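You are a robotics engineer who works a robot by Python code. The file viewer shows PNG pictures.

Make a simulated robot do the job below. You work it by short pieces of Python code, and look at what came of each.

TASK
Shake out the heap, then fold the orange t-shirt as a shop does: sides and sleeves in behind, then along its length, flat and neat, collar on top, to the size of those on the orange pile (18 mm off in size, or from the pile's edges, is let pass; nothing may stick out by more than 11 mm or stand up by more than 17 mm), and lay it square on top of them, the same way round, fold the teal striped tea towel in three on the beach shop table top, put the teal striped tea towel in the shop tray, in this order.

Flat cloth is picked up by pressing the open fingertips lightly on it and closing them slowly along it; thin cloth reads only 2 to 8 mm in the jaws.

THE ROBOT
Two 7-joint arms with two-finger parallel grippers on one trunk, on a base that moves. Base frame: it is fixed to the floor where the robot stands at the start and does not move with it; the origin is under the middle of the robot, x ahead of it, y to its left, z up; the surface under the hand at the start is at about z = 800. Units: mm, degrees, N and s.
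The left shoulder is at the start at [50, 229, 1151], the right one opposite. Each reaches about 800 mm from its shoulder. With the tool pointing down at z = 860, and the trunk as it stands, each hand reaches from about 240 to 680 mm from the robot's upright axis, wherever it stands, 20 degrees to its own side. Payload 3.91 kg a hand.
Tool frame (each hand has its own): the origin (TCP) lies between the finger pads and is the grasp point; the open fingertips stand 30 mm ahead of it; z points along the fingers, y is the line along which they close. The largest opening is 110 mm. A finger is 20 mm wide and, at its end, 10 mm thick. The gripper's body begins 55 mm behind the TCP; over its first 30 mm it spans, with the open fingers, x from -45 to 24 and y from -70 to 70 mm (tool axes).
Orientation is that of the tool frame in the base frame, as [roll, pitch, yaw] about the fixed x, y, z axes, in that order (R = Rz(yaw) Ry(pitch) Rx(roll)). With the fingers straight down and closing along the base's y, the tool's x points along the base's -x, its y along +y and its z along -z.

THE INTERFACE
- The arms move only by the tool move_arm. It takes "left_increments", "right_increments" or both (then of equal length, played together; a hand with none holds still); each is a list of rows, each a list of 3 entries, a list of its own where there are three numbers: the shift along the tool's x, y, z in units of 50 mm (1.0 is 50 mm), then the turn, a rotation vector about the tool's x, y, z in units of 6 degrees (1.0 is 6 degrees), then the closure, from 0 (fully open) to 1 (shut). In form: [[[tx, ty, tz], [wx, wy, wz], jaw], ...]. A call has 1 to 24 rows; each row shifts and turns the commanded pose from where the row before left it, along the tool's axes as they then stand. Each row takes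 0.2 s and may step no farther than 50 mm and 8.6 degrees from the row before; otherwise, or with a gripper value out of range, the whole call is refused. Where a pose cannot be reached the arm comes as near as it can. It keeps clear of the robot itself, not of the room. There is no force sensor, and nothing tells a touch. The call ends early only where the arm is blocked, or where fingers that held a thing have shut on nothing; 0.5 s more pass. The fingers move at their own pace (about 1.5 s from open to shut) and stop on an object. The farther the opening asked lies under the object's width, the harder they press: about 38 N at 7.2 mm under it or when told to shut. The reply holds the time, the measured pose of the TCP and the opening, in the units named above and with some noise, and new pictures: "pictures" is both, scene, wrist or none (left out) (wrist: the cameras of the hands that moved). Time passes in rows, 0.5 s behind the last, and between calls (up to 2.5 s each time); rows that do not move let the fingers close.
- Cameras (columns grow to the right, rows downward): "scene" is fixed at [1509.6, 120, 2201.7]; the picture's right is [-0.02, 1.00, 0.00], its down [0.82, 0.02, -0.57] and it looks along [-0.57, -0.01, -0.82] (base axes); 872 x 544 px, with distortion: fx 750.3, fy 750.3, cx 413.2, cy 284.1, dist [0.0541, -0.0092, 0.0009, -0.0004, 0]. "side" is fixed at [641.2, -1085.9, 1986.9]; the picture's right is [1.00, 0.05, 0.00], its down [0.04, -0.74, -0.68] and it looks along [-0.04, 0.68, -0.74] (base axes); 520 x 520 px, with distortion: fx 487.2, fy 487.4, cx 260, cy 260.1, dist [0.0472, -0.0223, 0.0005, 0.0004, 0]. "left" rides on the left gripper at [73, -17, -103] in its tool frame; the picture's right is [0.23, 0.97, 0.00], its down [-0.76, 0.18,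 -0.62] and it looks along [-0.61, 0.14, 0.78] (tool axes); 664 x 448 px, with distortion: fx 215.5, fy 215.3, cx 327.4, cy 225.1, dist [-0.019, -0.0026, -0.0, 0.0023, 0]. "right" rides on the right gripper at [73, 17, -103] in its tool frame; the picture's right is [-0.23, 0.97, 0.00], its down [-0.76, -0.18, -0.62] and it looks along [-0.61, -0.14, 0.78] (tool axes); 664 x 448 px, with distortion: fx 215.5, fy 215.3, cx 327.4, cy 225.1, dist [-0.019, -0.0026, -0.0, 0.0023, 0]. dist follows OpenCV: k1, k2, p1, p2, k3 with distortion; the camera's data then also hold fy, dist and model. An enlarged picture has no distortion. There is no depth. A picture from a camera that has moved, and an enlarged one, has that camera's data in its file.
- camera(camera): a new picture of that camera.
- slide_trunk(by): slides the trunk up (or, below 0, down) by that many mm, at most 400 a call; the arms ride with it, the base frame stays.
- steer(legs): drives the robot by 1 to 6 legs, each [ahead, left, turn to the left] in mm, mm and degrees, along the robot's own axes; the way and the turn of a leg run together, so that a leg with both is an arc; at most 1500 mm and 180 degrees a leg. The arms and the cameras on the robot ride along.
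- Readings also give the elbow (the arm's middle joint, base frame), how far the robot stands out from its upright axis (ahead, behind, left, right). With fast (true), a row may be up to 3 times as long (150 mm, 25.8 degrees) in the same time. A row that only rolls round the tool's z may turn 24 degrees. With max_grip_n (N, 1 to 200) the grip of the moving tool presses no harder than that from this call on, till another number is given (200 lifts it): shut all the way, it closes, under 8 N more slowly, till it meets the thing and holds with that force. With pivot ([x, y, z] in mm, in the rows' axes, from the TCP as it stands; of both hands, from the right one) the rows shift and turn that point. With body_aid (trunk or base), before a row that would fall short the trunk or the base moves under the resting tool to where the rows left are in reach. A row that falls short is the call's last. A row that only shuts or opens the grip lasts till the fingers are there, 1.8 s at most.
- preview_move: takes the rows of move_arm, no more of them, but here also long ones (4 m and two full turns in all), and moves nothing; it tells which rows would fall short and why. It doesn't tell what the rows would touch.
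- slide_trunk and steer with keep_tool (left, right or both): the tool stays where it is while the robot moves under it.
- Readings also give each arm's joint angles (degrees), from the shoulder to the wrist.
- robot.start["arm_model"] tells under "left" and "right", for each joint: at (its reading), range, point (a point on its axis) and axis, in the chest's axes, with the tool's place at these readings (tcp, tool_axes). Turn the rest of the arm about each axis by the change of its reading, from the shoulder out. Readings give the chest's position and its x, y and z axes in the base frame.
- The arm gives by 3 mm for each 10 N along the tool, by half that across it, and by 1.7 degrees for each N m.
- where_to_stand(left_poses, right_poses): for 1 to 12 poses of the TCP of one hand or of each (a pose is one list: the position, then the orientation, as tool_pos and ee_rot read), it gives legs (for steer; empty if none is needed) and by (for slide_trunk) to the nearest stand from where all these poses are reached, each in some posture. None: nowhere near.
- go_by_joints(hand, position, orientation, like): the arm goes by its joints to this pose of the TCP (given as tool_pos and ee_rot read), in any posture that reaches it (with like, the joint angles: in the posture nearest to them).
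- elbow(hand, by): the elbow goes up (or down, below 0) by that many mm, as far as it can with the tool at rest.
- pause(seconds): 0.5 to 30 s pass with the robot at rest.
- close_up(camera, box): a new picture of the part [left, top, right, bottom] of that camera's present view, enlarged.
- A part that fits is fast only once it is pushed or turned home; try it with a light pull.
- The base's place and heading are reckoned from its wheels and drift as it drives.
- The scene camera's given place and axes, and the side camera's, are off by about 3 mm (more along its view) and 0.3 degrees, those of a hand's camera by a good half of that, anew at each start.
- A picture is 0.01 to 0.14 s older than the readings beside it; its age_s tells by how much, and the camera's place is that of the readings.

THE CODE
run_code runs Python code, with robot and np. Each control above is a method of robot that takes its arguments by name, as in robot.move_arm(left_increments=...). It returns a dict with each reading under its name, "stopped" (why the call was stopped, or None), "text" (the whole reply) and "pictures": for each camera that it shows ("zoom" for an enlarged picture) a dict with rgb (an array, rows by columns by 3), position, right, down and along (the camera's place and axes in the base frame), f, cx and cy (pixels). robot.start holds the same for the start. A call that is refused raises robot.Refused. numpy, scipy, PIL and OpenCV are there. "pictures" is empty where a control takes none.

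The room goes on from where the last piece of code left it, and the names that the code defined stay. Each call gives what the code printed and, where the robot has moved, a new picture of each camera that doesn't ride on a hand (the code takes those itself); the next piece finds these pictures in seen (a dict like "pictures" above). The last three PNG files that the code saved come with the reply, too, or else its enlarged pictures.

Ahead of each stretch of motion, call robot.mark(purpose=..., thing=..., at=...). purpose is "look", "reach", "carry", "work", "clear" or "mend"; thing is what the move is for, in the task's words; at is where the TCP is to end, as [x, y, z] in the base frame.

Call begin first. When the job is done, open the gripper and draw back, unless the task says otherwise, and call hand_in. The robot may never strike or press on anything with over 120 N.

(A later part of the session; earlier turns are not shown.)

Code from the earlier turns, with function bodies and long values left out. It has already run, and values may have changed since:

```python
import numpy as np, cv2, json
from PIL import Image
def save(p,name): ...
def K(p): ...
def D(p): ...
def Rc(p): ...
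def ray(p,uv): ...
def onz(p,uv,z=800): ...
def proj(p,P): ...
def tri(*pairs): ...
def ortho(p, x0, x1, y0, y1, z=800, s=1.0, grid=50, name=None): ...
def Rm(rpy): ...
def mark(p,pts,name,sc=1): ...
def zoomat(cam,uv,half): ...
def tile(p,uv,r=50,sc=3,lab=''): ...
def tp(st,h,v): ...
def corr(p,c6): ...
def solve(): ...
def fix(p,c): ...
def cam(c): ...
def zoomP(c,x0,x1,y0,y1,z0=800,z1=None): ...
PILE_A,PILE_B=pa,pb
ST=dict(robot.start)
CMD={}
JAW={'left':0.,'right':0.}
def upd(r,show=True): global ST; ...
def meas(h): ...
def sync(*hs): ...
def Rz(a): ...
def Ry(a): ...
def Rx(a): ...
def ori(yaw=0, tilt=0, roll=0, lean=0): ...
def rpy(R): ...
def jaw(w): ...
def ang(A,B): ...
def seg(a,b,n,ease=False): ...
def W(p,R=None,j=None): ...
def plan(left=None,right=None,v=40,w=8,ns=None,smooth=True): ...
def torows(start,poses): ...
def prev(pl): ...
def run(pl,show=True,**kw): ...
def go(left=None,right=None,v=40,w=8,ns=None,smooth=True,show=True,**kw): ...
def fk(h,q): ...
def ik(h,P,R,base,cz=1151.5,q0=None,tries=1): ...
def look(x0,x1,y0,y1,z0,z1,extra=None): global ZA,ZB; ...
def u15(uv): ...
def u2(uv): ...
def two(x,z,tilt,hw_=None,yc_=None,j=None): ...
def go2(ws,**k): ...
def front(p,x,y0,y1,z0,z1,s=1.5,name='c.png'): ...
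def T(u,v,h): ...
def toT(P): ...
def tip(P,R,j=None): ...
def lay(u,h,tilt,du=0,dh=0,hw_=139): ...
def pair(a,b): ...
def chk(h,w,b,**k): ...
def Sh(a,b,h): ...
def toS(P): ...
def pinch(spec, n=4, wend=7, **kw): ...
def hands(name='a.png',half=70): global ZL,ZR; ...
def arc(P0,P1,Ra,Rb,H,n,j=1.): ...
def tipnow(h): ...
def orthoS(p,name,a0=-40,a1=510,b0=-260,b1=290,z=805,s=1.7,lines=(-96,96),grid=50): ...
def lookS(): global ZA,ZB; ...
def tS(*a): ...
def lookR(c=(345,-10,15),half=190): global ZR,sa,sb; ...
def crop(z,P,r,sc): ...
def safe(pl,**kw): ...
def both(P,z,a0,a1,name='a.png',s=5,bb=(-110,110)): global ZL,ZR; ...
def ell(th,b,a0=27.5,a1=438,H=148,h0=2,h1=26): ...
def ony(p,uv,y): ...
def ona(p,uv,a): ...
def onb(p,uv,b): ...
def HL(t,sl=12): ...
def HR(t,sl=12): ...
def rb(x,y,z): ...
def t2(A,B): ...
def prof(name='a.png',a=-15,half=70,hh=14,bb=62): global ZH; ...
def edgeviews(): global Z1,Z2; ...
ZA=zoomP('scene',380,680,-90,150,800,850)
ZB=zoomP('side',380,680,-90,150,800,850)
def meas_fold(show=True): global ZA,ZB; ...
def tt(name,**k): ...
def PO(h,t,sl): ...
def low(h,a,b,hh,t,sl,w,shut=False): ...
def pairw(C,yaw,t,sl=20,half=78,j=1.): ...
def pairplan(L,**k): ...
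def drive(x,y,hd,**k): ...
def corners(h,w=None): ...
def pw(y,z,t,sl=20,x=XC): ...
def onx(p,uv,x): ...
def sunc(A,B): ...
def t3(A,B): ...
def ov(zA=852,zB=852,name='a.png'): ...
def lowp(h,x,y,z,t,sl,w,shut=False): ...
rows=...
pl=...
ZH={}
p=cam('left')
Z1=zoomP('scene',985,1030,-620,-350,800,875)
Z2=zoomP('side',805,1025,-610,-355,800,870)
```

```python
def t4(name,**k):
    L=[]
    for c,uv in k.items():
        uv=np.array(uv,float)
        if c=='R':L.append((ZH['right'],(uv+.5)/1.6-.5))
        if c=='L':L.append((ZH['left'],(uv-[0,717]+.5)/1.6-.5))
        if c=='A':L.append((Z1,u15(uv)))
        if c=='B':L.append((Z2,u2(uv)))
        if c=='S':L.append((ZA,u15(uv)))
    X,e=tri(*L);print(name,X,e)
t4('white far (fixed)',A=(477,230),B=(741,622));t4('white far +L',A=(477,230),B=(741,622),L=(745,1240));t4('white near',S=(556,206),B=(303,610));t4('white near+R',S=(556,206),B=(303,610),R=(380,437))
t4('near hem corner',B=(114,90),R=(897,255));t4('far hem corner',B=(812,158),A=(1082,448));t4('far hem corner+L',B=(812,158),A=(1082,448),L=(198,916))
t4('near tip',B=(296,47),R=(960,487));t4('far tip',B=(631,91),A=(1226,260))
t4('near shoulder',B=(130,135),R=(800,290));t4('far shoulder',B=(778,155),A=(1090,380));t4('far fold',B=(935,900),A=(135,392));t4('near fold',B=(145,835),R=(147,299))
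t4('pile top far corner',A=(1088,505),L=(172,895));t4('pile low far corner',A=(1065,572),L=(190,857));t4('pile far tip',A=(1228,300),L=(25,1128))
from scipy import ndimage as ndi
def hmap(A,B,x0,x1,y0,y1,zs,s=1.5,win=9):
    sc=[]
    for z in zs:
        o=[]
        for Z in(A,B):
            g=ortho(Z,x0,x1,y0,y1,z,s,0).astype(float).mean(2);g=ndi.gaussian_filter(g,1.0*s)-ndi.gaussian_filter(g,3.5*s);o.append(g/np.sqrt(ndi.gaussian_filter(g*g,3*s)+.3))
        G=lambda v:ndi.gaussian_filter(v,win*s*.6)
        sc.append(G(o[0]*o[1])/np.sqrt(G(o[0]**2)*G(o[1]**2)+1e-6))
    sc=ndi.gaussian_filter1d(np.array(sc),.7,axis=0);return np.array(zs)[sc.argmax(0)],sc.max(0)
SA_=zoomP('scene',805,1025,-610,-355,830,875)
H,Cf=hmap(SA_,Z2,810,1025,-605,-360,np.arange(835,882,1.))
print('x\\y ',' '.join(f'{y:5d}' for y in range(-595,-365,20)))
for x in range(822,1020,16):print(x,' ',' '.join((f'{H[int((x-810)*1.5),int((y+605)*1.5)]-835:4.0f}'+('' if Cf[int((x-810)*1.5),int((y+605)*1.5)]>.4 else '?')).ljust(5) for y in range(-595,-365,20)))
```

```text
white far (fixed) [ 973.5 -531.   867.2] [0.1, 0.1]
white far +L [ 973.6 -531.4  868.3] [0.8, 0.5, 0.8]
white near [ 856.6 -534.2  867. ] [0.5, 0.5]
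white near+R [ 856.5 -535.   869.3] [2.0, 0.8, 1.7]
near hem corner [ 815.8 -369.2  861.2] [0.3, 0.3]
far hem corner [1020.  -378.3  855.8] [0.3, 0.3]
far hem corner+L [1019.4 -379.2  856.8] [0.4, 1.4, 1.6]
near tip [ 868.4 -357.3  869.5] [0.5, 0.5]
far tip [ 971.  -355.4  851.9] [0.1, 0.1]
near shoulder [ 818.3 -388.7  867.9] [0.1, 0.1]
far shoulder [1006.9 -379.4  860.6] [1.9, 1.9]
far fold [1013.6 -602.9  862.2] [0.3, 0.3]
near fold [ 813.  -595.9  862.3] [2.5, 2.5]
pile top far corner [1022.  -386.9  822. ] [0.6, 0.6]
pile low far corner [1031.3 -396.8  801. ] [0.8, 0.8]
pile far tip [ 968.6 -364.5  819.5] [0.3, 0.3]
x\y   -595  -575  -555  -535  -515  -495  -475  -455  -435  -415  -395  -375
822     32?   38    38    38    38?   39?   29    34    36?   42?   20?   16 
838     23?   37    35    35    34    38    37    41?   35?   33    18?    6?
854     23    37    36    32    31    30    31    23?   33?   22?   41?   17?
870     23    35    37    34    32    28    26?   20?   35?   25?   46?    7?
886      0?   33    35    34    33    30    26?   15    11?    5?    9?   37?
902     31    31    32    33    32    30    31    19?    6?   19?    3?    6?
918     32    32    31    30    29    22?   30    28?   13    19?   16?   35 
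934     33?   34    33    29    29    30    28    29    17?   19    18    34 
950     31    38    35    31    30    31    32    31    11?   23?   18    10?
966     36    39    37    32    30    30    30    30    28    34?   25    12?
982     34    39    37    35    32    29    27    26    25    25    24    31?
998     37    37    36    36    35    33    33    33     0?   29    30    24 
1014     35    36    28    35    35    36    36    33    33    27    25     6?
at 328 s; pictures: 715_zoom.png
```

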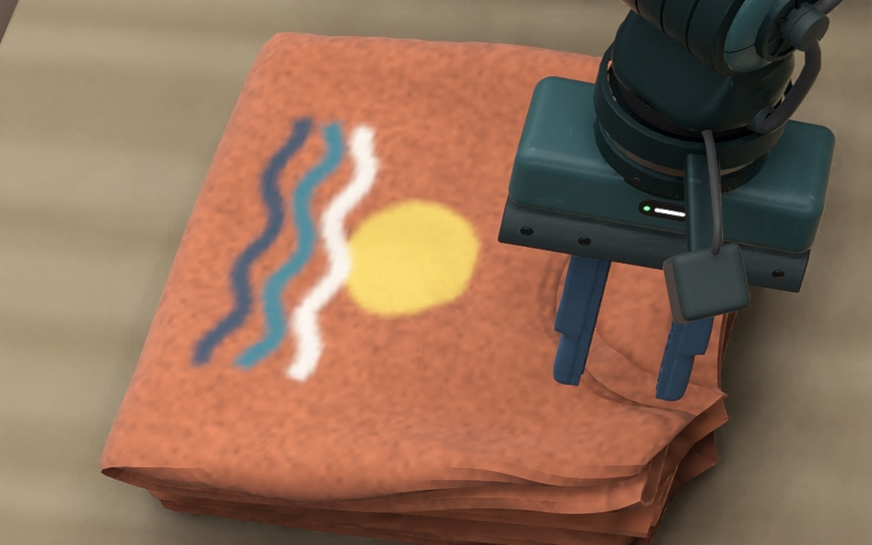

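```python
Image.fromarray(cv2.resize(PILE_A['rgb'],None,fx=1.5,fy=1.5,interpolation=cv2.INTER_CUBIC)).save('a.png')
Image.fromarray(cv2.resize(PILE_B['rgb'],None,fx=2,fy=2,interpolation=cv2.INTER_CUBIC)).save('b.png')
p=cam('right');zz=zoomat('right',proj(p,[825,-420,835])[0],60);ZR2=zz
Image.fromarray(cv2.resize(zz['rgb'],None,fx=1.6,fy=1.6,interpolation=cv2.INTER_CUBIC)).save('c.png')
```

```text
at 328 s; pictures: a.png, b.png, c.png
```

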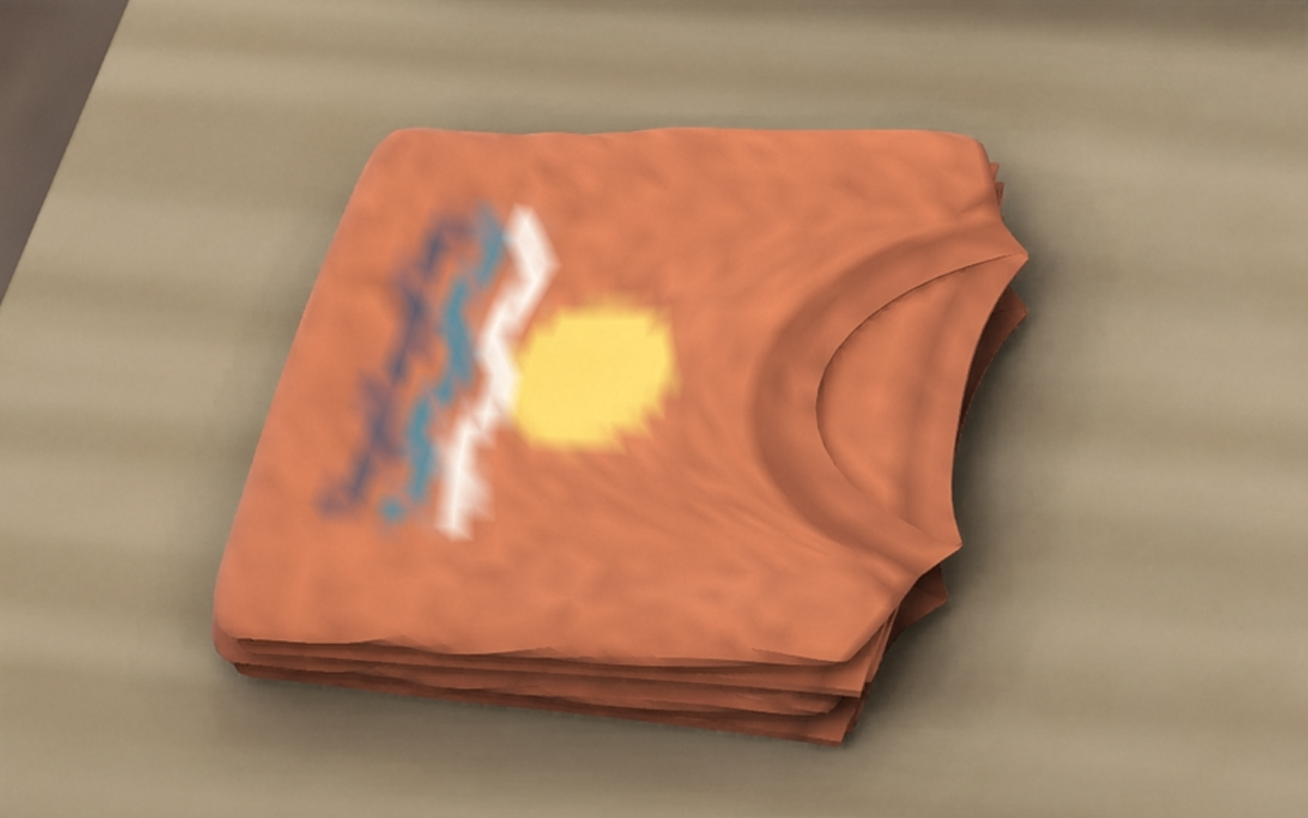

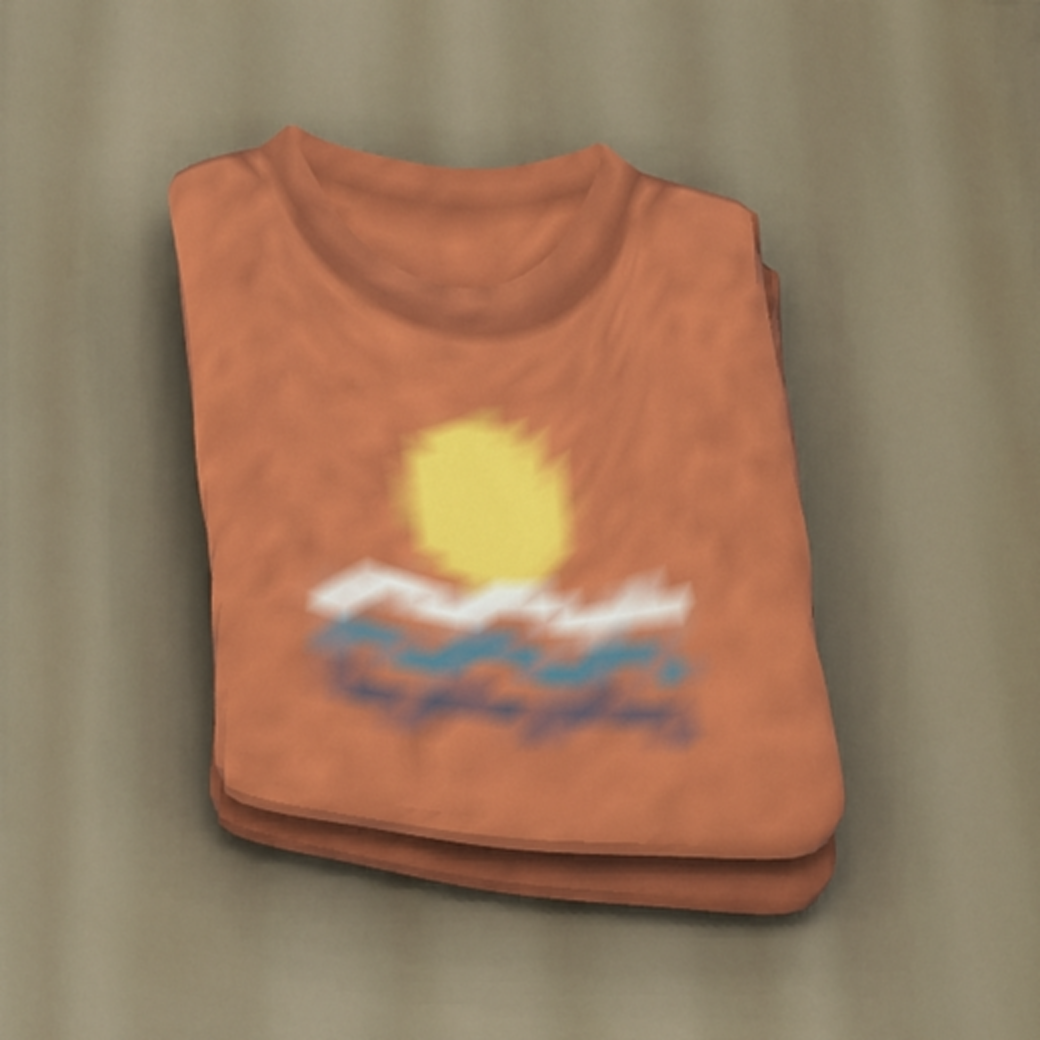

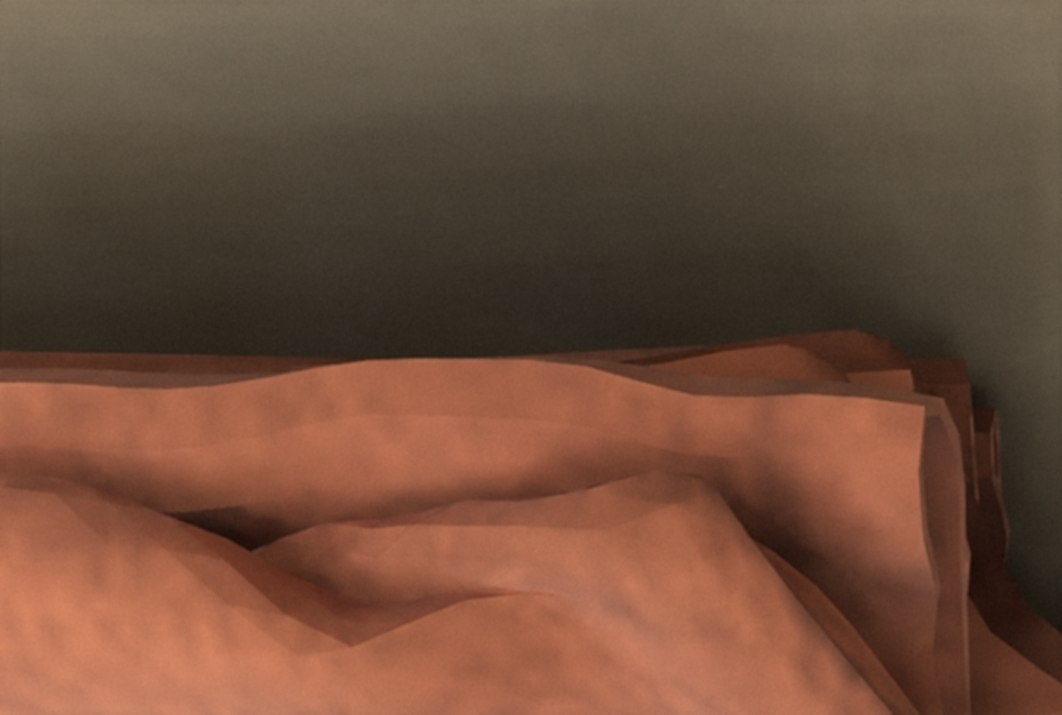

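```python
def tp2(n,A,B):X,e=tri((PILE_A,u15(A)),(PILE_B,u2(B)));print(n,X,e)
tp2('far shoulder',(843,660),(752,213));tp2('far hem',(860,695),(758,218));tp2('near shoulder',(975,136),(171,180));tp2('near tip',(1027,257),(291,125));tp2('far tip',(962,546),(602,145))
tp2('far fold',(222,632),(838,828));tp2('near fold',(392,132),(226,788));tp2('neck low',(818,405),(462,292));tp2('white far',(455,537),(692,600));tp2('white near',(523,207),(308,603))
def sil(Z,z,x0=790,x1=1050,y0=-640,y1=-340,s=3):
    r=ortho(Z,x0,x1,y0,y1,z,s,0).astype(float);m=r[...,0]/(r[...,1]+1)>1.42;m=ndi.binary_opening(m,iterations=1);return m
def edges(Z,z,ys,side):
    m=sil(Z,z);o=[]
    for y in ys:
        k=np.where(m[:,int((y+640)*3)])[0];o.append(round(790+(k.min() if side<0 else k.max())/3,1) if len(k) else None)
    return [float(v) if v else v for v in o]
ys=np.arange(-585,-380,25)
print('y',ys.tolist())
print('pile near side-cam z828',edges(PILE_B,828,ys-22,-1));print('pile near scene-cam z832',edges(PILE_A,832,ys-22,-1));print('pile far side-cam z830',edges(PILE_B,830,ys-22,1))
print('ours near side-cam z848',edges(Z2,848,ys,-1));print('ours near scene-cam z866',edges(SA_,866,ys,-1));print('ours far side-cam z862',edges(Z2,862,ys,1))
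print('ours far left-cam z855',edges(ZH['left'],855,ys,1));print('ours near right-cam z848',edges(ZH['right'],848,ys,-1))
```

```text
far shoulder [1014.9 -410.3  836.4] [0.7, 0.7]
far hem [1021.5 -405.8  824.6] [0.5, 0.5]
near shoulder [ 821.  -408.   835.2] [0.1, 0.1]
near tip [ 864.7 -381.5  830.1] [0.5, 0.5]
far tip [ 970.9 -382.2  828.3] [0.0, 0.0]
far fold [1008.5 -618.   834.5] [0.2, 0.2]
near fold [ 824.7 -615.5  835.1] [0.7, 0.7]
neck low [ 918.8 -441.9  827. ] [2.4, 2.4]
white far [ 974.8 -549.2  836.8] [0.2, 0.2]
white near [ 854.3 -558.2  839.7] [0.3, 0.3]
y [-585, -560, -535, -510, -485, -460, -435, -410, -385]
pile near side-cam z828 [822.7, 825.0, 825.3, 826.0, 824.0, 824.0, 823.7, 822.7, 821.7]
pile near scene-cam z832 [821.3, 822.3, 821.7, 821.0, 818.7, 818.7, 818.3, 817.7, 822.3]
pile far side-cam z830 [1013.0, 1013.3, 1012.7, 1015.3, 1016.3, 1017.3, 1018.7, 1022.0, 1018.0]
ours near side-cam z848 [809.7, 810.7, 811.0, 811.0, 811.0, 811.7, 812.7, 812.7, 816.3]
ours near scene-cam z866 [811.3, 812.7, 812.7, 814.0, 814.3, 817.3, 913.3, 917.3, 930.7]
ours far side-cam z862 [1017.7, 1019.0, 1020.3, 1021.3, 1020.7, 1019.7, 1017.0, 1018.7, 1017.7]
ours far left-cam z855 [1017.3, 1019.3, 1021.0, 1021.7, 1020.7, 1020.3, 1020.7, 1023.3, 1026.7]
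ours near right-cam z848 [811.0, 811.7, 807.3, 809.0, 811.3, 813.7, 815.7, 816.7, 816.3]
at 328 s; pictures: none, as the robot has not moved
```

```python
for n,pts,z in(('near shoulder line',[(150,255),(128,150),(135,122),(160,100),(210,83),(260,72)],868),('far shoulder line',[(675,113),(720,128),(765,143),(790,180),(820,265)],861)):
    print(n,[onz(Z2,u2(p),z)[:2].round().tolist() for p in pts])
RSL,RSR=PO('left',22,29),PO('right',14,14)
def cornertip(P,R,w=6):
    # waypoint such that the lowest corner of the closed fingertips is at P
    c=min((R@np.array([sx*9,sy*(w/2+8.5),0]) for sx in(-1,1) for sy in(-1,1)),key=lambda v:v[2]);return tip(np.array(P,float)-c,R,jaw(w))
for h,R,Ps in(('left',RSL,((999,-398,857),(1012,-391,857))),('right',RSR,((824,-402,860),(821,-384,860)))):
    for P in Ps:w=cornertip(P,R);print(h,P,(w[0]+30*R[:,2]).round(),ik(h,w[0],R,ST['robot x, y, heading'],cz=1084)[:2])
robot.mark(purpose="work",thing="orange t-shirt (smooth the shoulders out over the hem)",at=cornertip((1012,-391,857),RSL)[0].round().tolist())
pl=plan(left=[cornertip((999,-398,885),RSL),cornertip((999,-398,857),RSL)],right=[cornertip((824,-402,888),RSR),cornertip((824,-402,860),RSR)],ns=[4,4])
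safe(pl)
def corn():
    global ZH,Z2
    ims=[]
    for h,P in(('right',[825,-395,860]),('left',[1005,-392,858])):
        p=cam(h);ZH[h]=zoomat(h,proj(p,P)[0],85);ims.append(cv2.resize(ZH[h]['rgb'],None,fx=1.6,fy=1.6,interpolation=cv2.INTER_CUBIC))
    Image.fromarray(np.vstack(ims)).save('a.png')
    Z2=zoomP('side',805,1025,-610,-355,800,870);Image.fromarray(cv2.resize(Z2['rgb'],None,fx=2,fy=2,interpolation=cv2.INTER_CUBIC)).save('c.png')
corn()
```

```text
near shoulder line [[822.0, -428.0], [817.0, -394.0], [820.0, -384.0], [828.0, -376.0], [843.0, -370.0], [858.0, -365.0]]
far shoulder line [[980.0, -368.0], [993.0, -373.0], [1005.0, -377.0], [1010.0, -389.0], [1015.0, -417.0]]
left (999, -398, 857) [1007. -407.  865.] (0.0, [81, 11, -77, 49, 71, -56, -132])
left (1012, -391, 857) [1020. -400.  865.] (0.0, [82, 9, -78, 43, 75, -55, -137])
right (824, -402, 860) [ 833. -413.  865.] (0.0, [95, -2, -101, 67, 81, -89, 64])
right (821, -384, 860) [ 830. -395.  865.] (0.0, [95, -6, -100, 64, 80, -89, 64])
8 rows: every row is in reach
t 330.4 stopped: None base [287.4, -399.2, -4.0] chest z 1083.9
  left [990.9, -398.5, 890.1] [155.3, -26.9, 11.8] w 7.5 q [73, 8, -58, 50, 55, -64, -135] elb [655, -165, 1002]
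  right [824.3, -405.5, 893.2] [-165.6, 13.4, -176.6] w 6.1 q [98, -2, -105, 68, 85, -86, 64] elb [631, -617, 1123]
  err {'left': ([-1.4, -1.3, 0.4], np.float64(0.2)), 'right': ([-1.2, 0.1, 0.1], np.float64(0.2))}
at 330 s; pictures: scene, side, a.png, c.png
```

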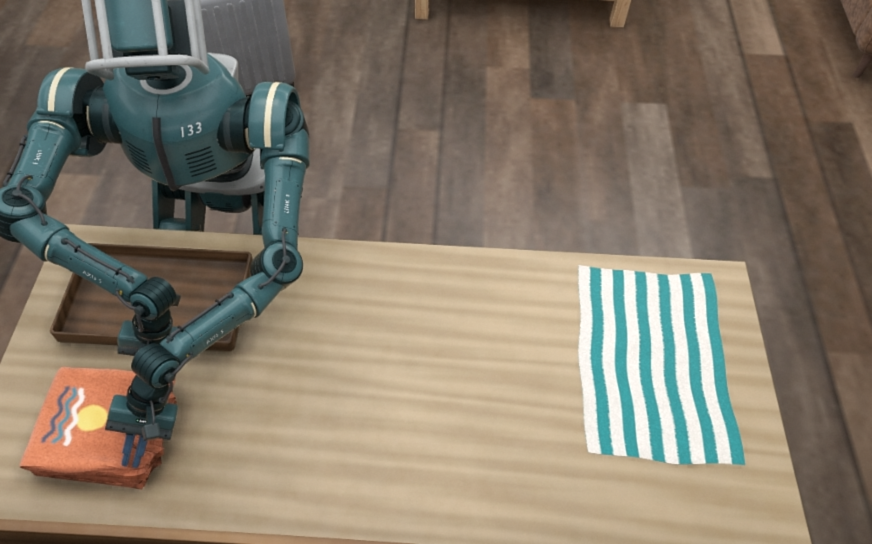

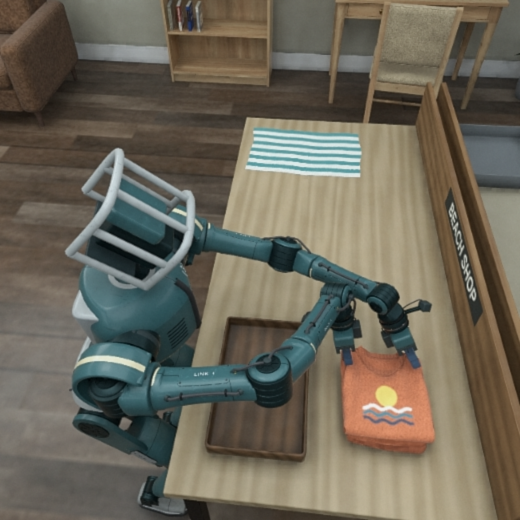

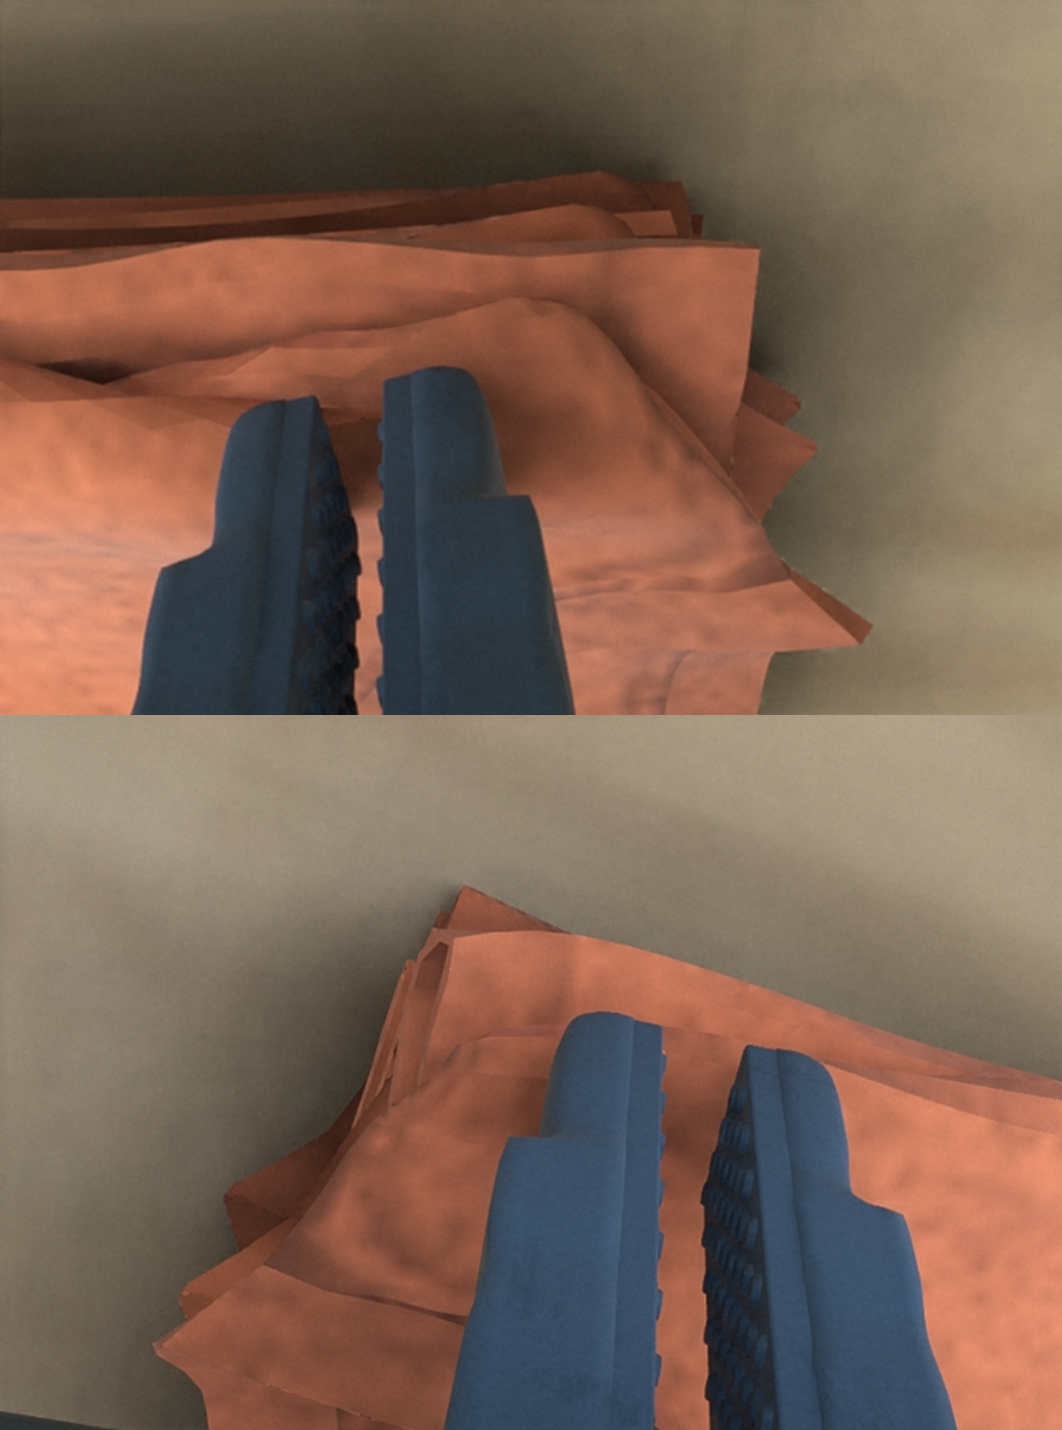

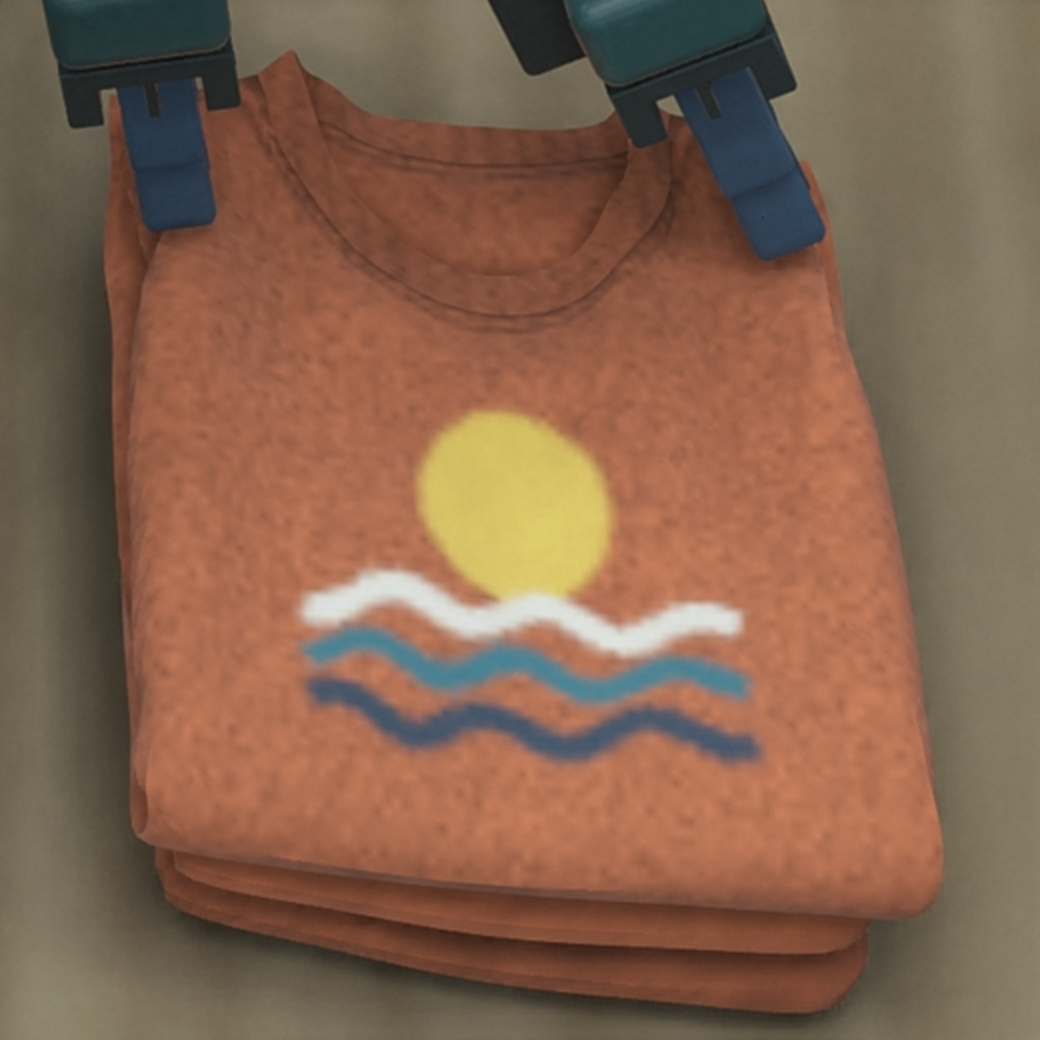

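```python
pl={'left':[cornertip(P,RSL) for P in((1000,-397.5,854.5),(1004,-395.5,854),(1008,-393.5,854),(1012,-391.5,854))],
    'right':[cornertip(P,RSR) for P in((824,-400,857),(823,-395,856.5),(822,-389,856.5),(821,-383,856.5))]}
safe(pl)
corn()
```

```text
4 rows: every row is in reach
t 331.9 stopped: None base [287.4, -399.2, -4.0] chest z 1083.9
  left [1004.4, -390.9, 887.2] [155.2, -26.9, 11.8] w 6.1 q [74, 7, -57, 44, 56, -62, -140] elb [657, -173, 1008]
  right [821.8, -386.1, 890.0] [-165.6, 13.4, -176.6] w 6.1 q [97, -6, -104, 65, 85, -86, 65] elb [630, -600, 1118]
  err {'left': ([-0.9, -0.2, 0.5], np.float64(0.2)), 'right': ([-0.7, 0.5, 0.4], np.float64(0.2))}
at 334 s; pictures: scene, side, a.png, c.png
```

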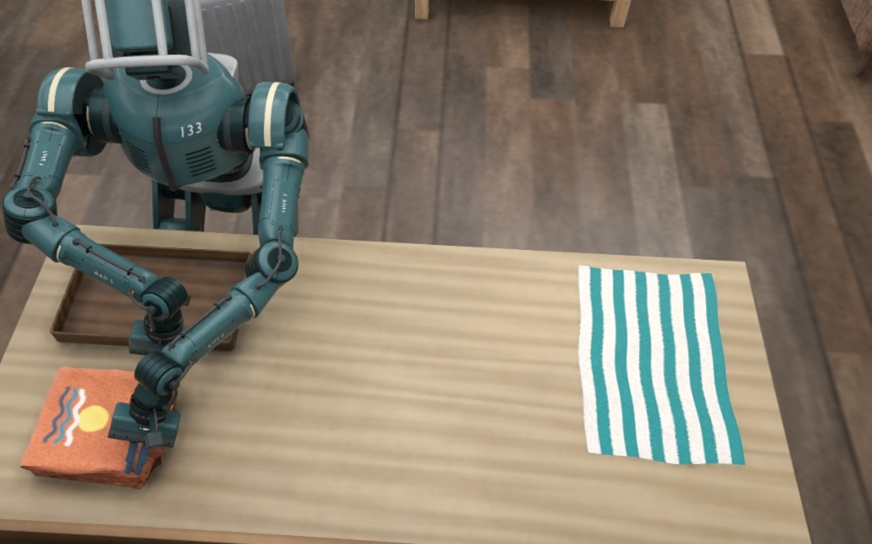

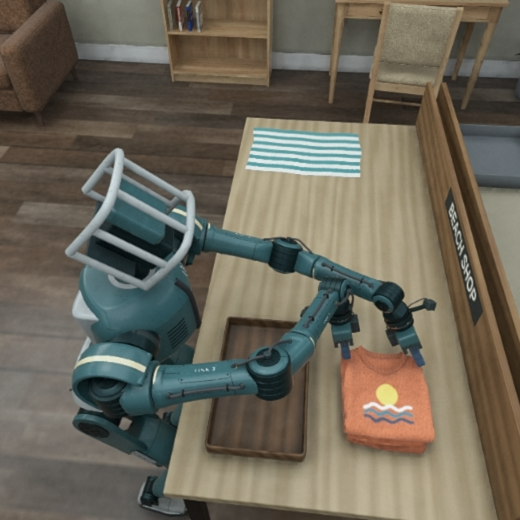

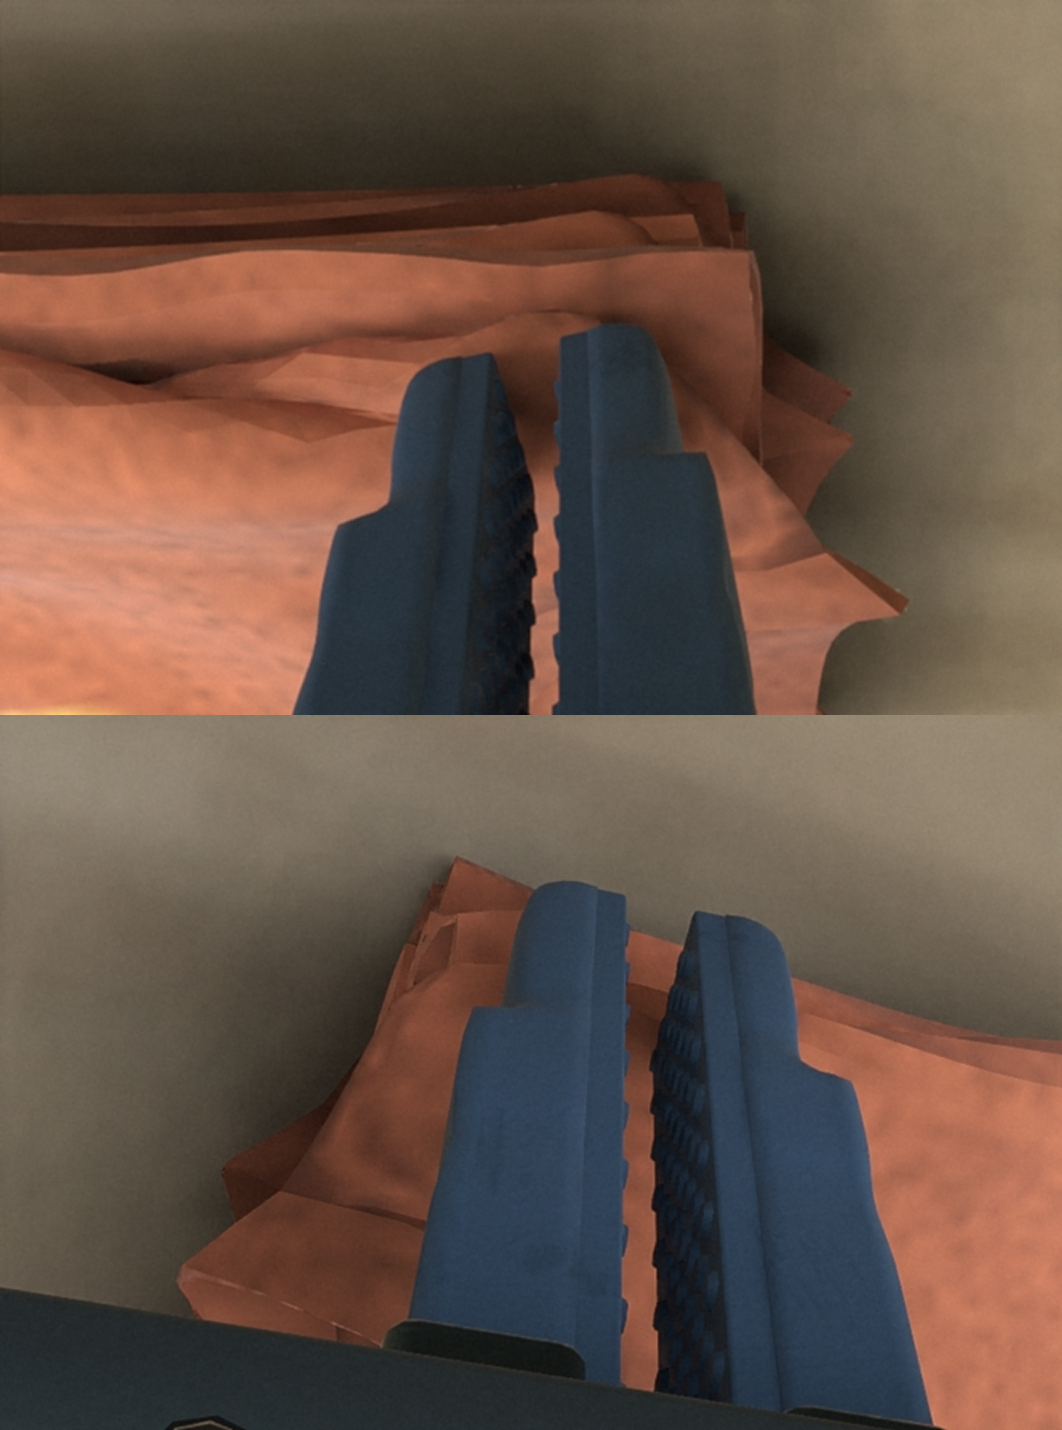

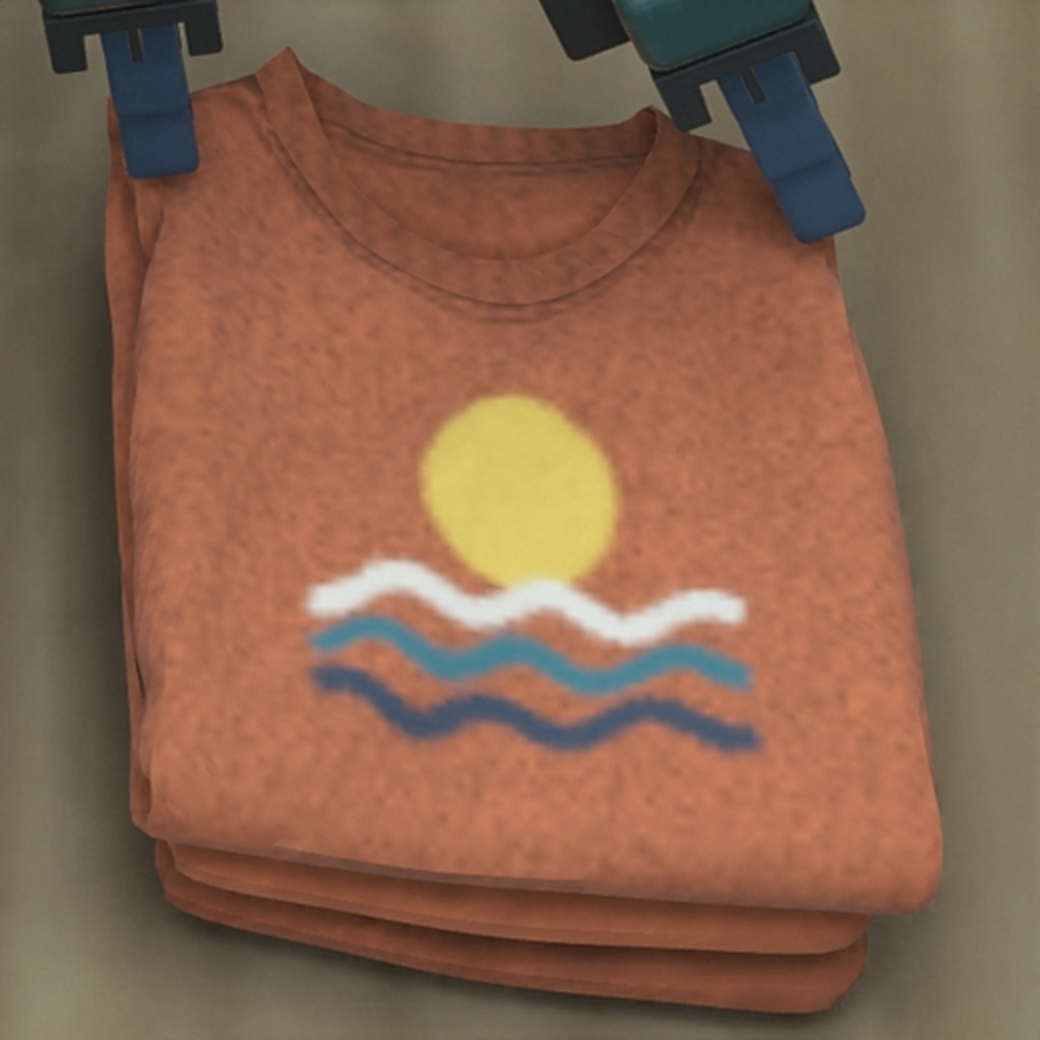

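```python
print(meas('left'),meas('right'))
print(CMD,JAW)
```

```text
(array([1004.4, -390.9,  887.2]), array([[ 8.72951519e-01, -1.27336125e-04,  4.87806959e-01],
       [ 1.82369074e-01, -9.27401943e-01, -3.26599383e-01],
       [ 4.52434709e-01,  3.74066331e-01, -8.09553713e-01]])) (array([ 821.8, -386.1,  890. ]), array([[-9.71063625e-01,  8.87605465e-05,  2.38820912e-01],
       [-5.76918096e-02,  9.70296314e-01, -2.34939819e-01],
       [-2.31747903e-01, -2.41919523e-01, -9.42214335e-01]]))
{'left': (array([1005.32728876, -390.69894913,  886.68154284]), array([[ 8.74619707e-01,  4.00080760e-16,  4.84809620e-01],
       [ 1.81612880e-01, -9.27183855e-01, -3.27638309e-01],
       [ 4.49507652e-01,  3.74606593e-01, -8.10933271e-01]])), 'right': (array([ 822.47500467, -386.58959158,  889.63893772]), array([[-0.97029573,  0.        ,  0.2419219 ],
       [-0.0585262 ,  0.97029573, -0.23473578],
       [-0.23473578, -0.2419219 , -0.9414738 ]]))} {'left': 0.9454545454545454, 'right': 0.9454545454545454}
at 334 s; pictures: none, as the robot has not moved
```

```python
corn()
```

```text
at 338 s; pictures: a.png, c.png
```

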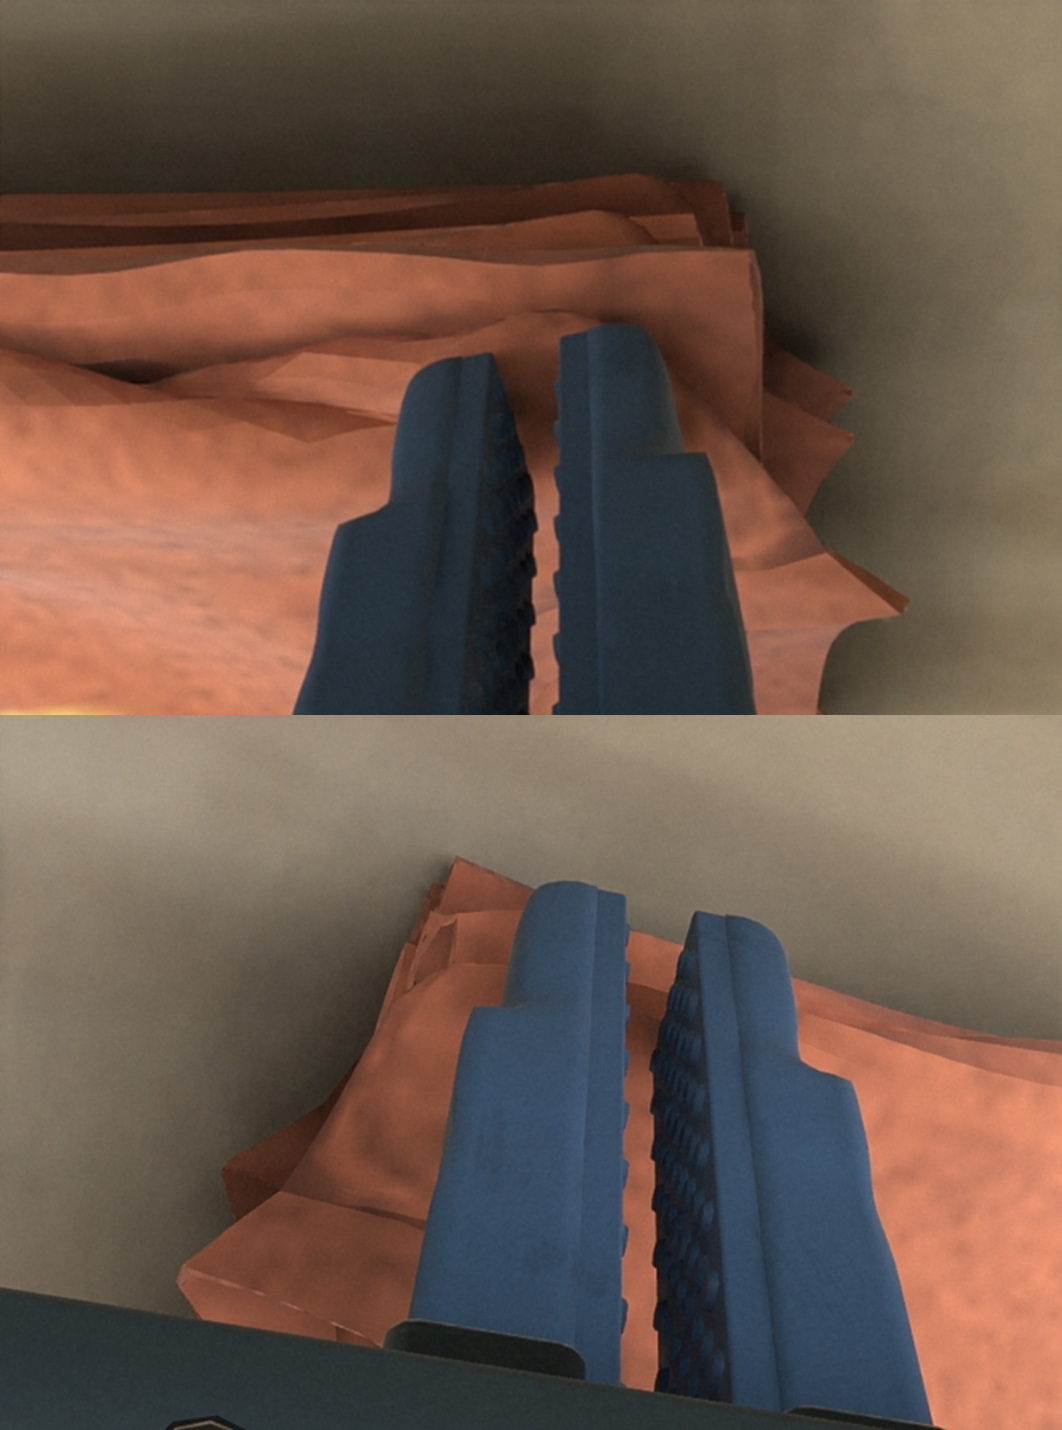

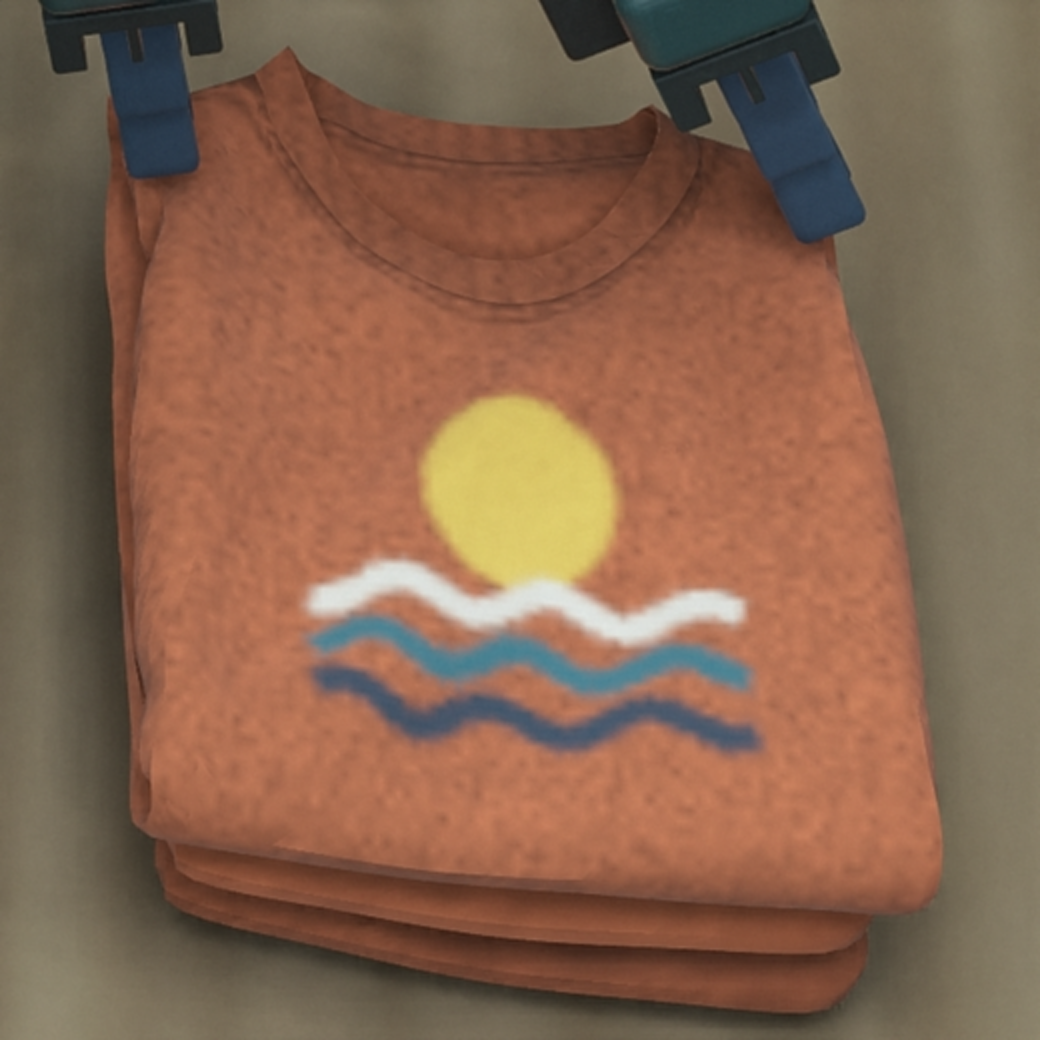

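```python
pL=CMD['left'][0]+[0,0,45];pR=CMD['right'][0]+[0,0,45]
robot.mark(purpose='clear',thing='orange t-shirt',at=pR.round().tolist())
pl=plan(left=[W(CMD['left'][0]+[0,0,10]),W(pL)],right=[W(CMD['right'][0]+[0,0,10]),W(pR)],v=[6,18])
safe(pl)
corn()
ZA=zoomP('scene',780,1060,-670,-340,800,870);Image.fromarray(cv2.resize(ZA['rgb'],None,fx=1.5,fy=1.5,interpolation=cv2.INTER_CUBIC)).save('b.png')
```

```text
4 rows: every row is in reach
t 339.8 stopped: None base [287.4, -399.2, -4.0] chest z 1085.5
  left [1003.8, -390.8, 932.0] [155.2, -26.8, 11.8] w 6.1 q [78, 7, -56, 46, 57, -67, -139] elb [661, -173, 1030]
  right [821.8, -386.5, 934.6] [-165.6, 13.4, -176.6] w 6.1 q [102, -5, -102, 64, 88, -90, 63] elb [627, -601, 1143]
  err {'left': ([-1.5, -0.1, 0.3], np.float64(0.1)), 'right': ([-0.7, 0.1, -0.0], np.float64(0.2))}
at 340 s; pictures: scene, side, a.png, c.png, b.png
```

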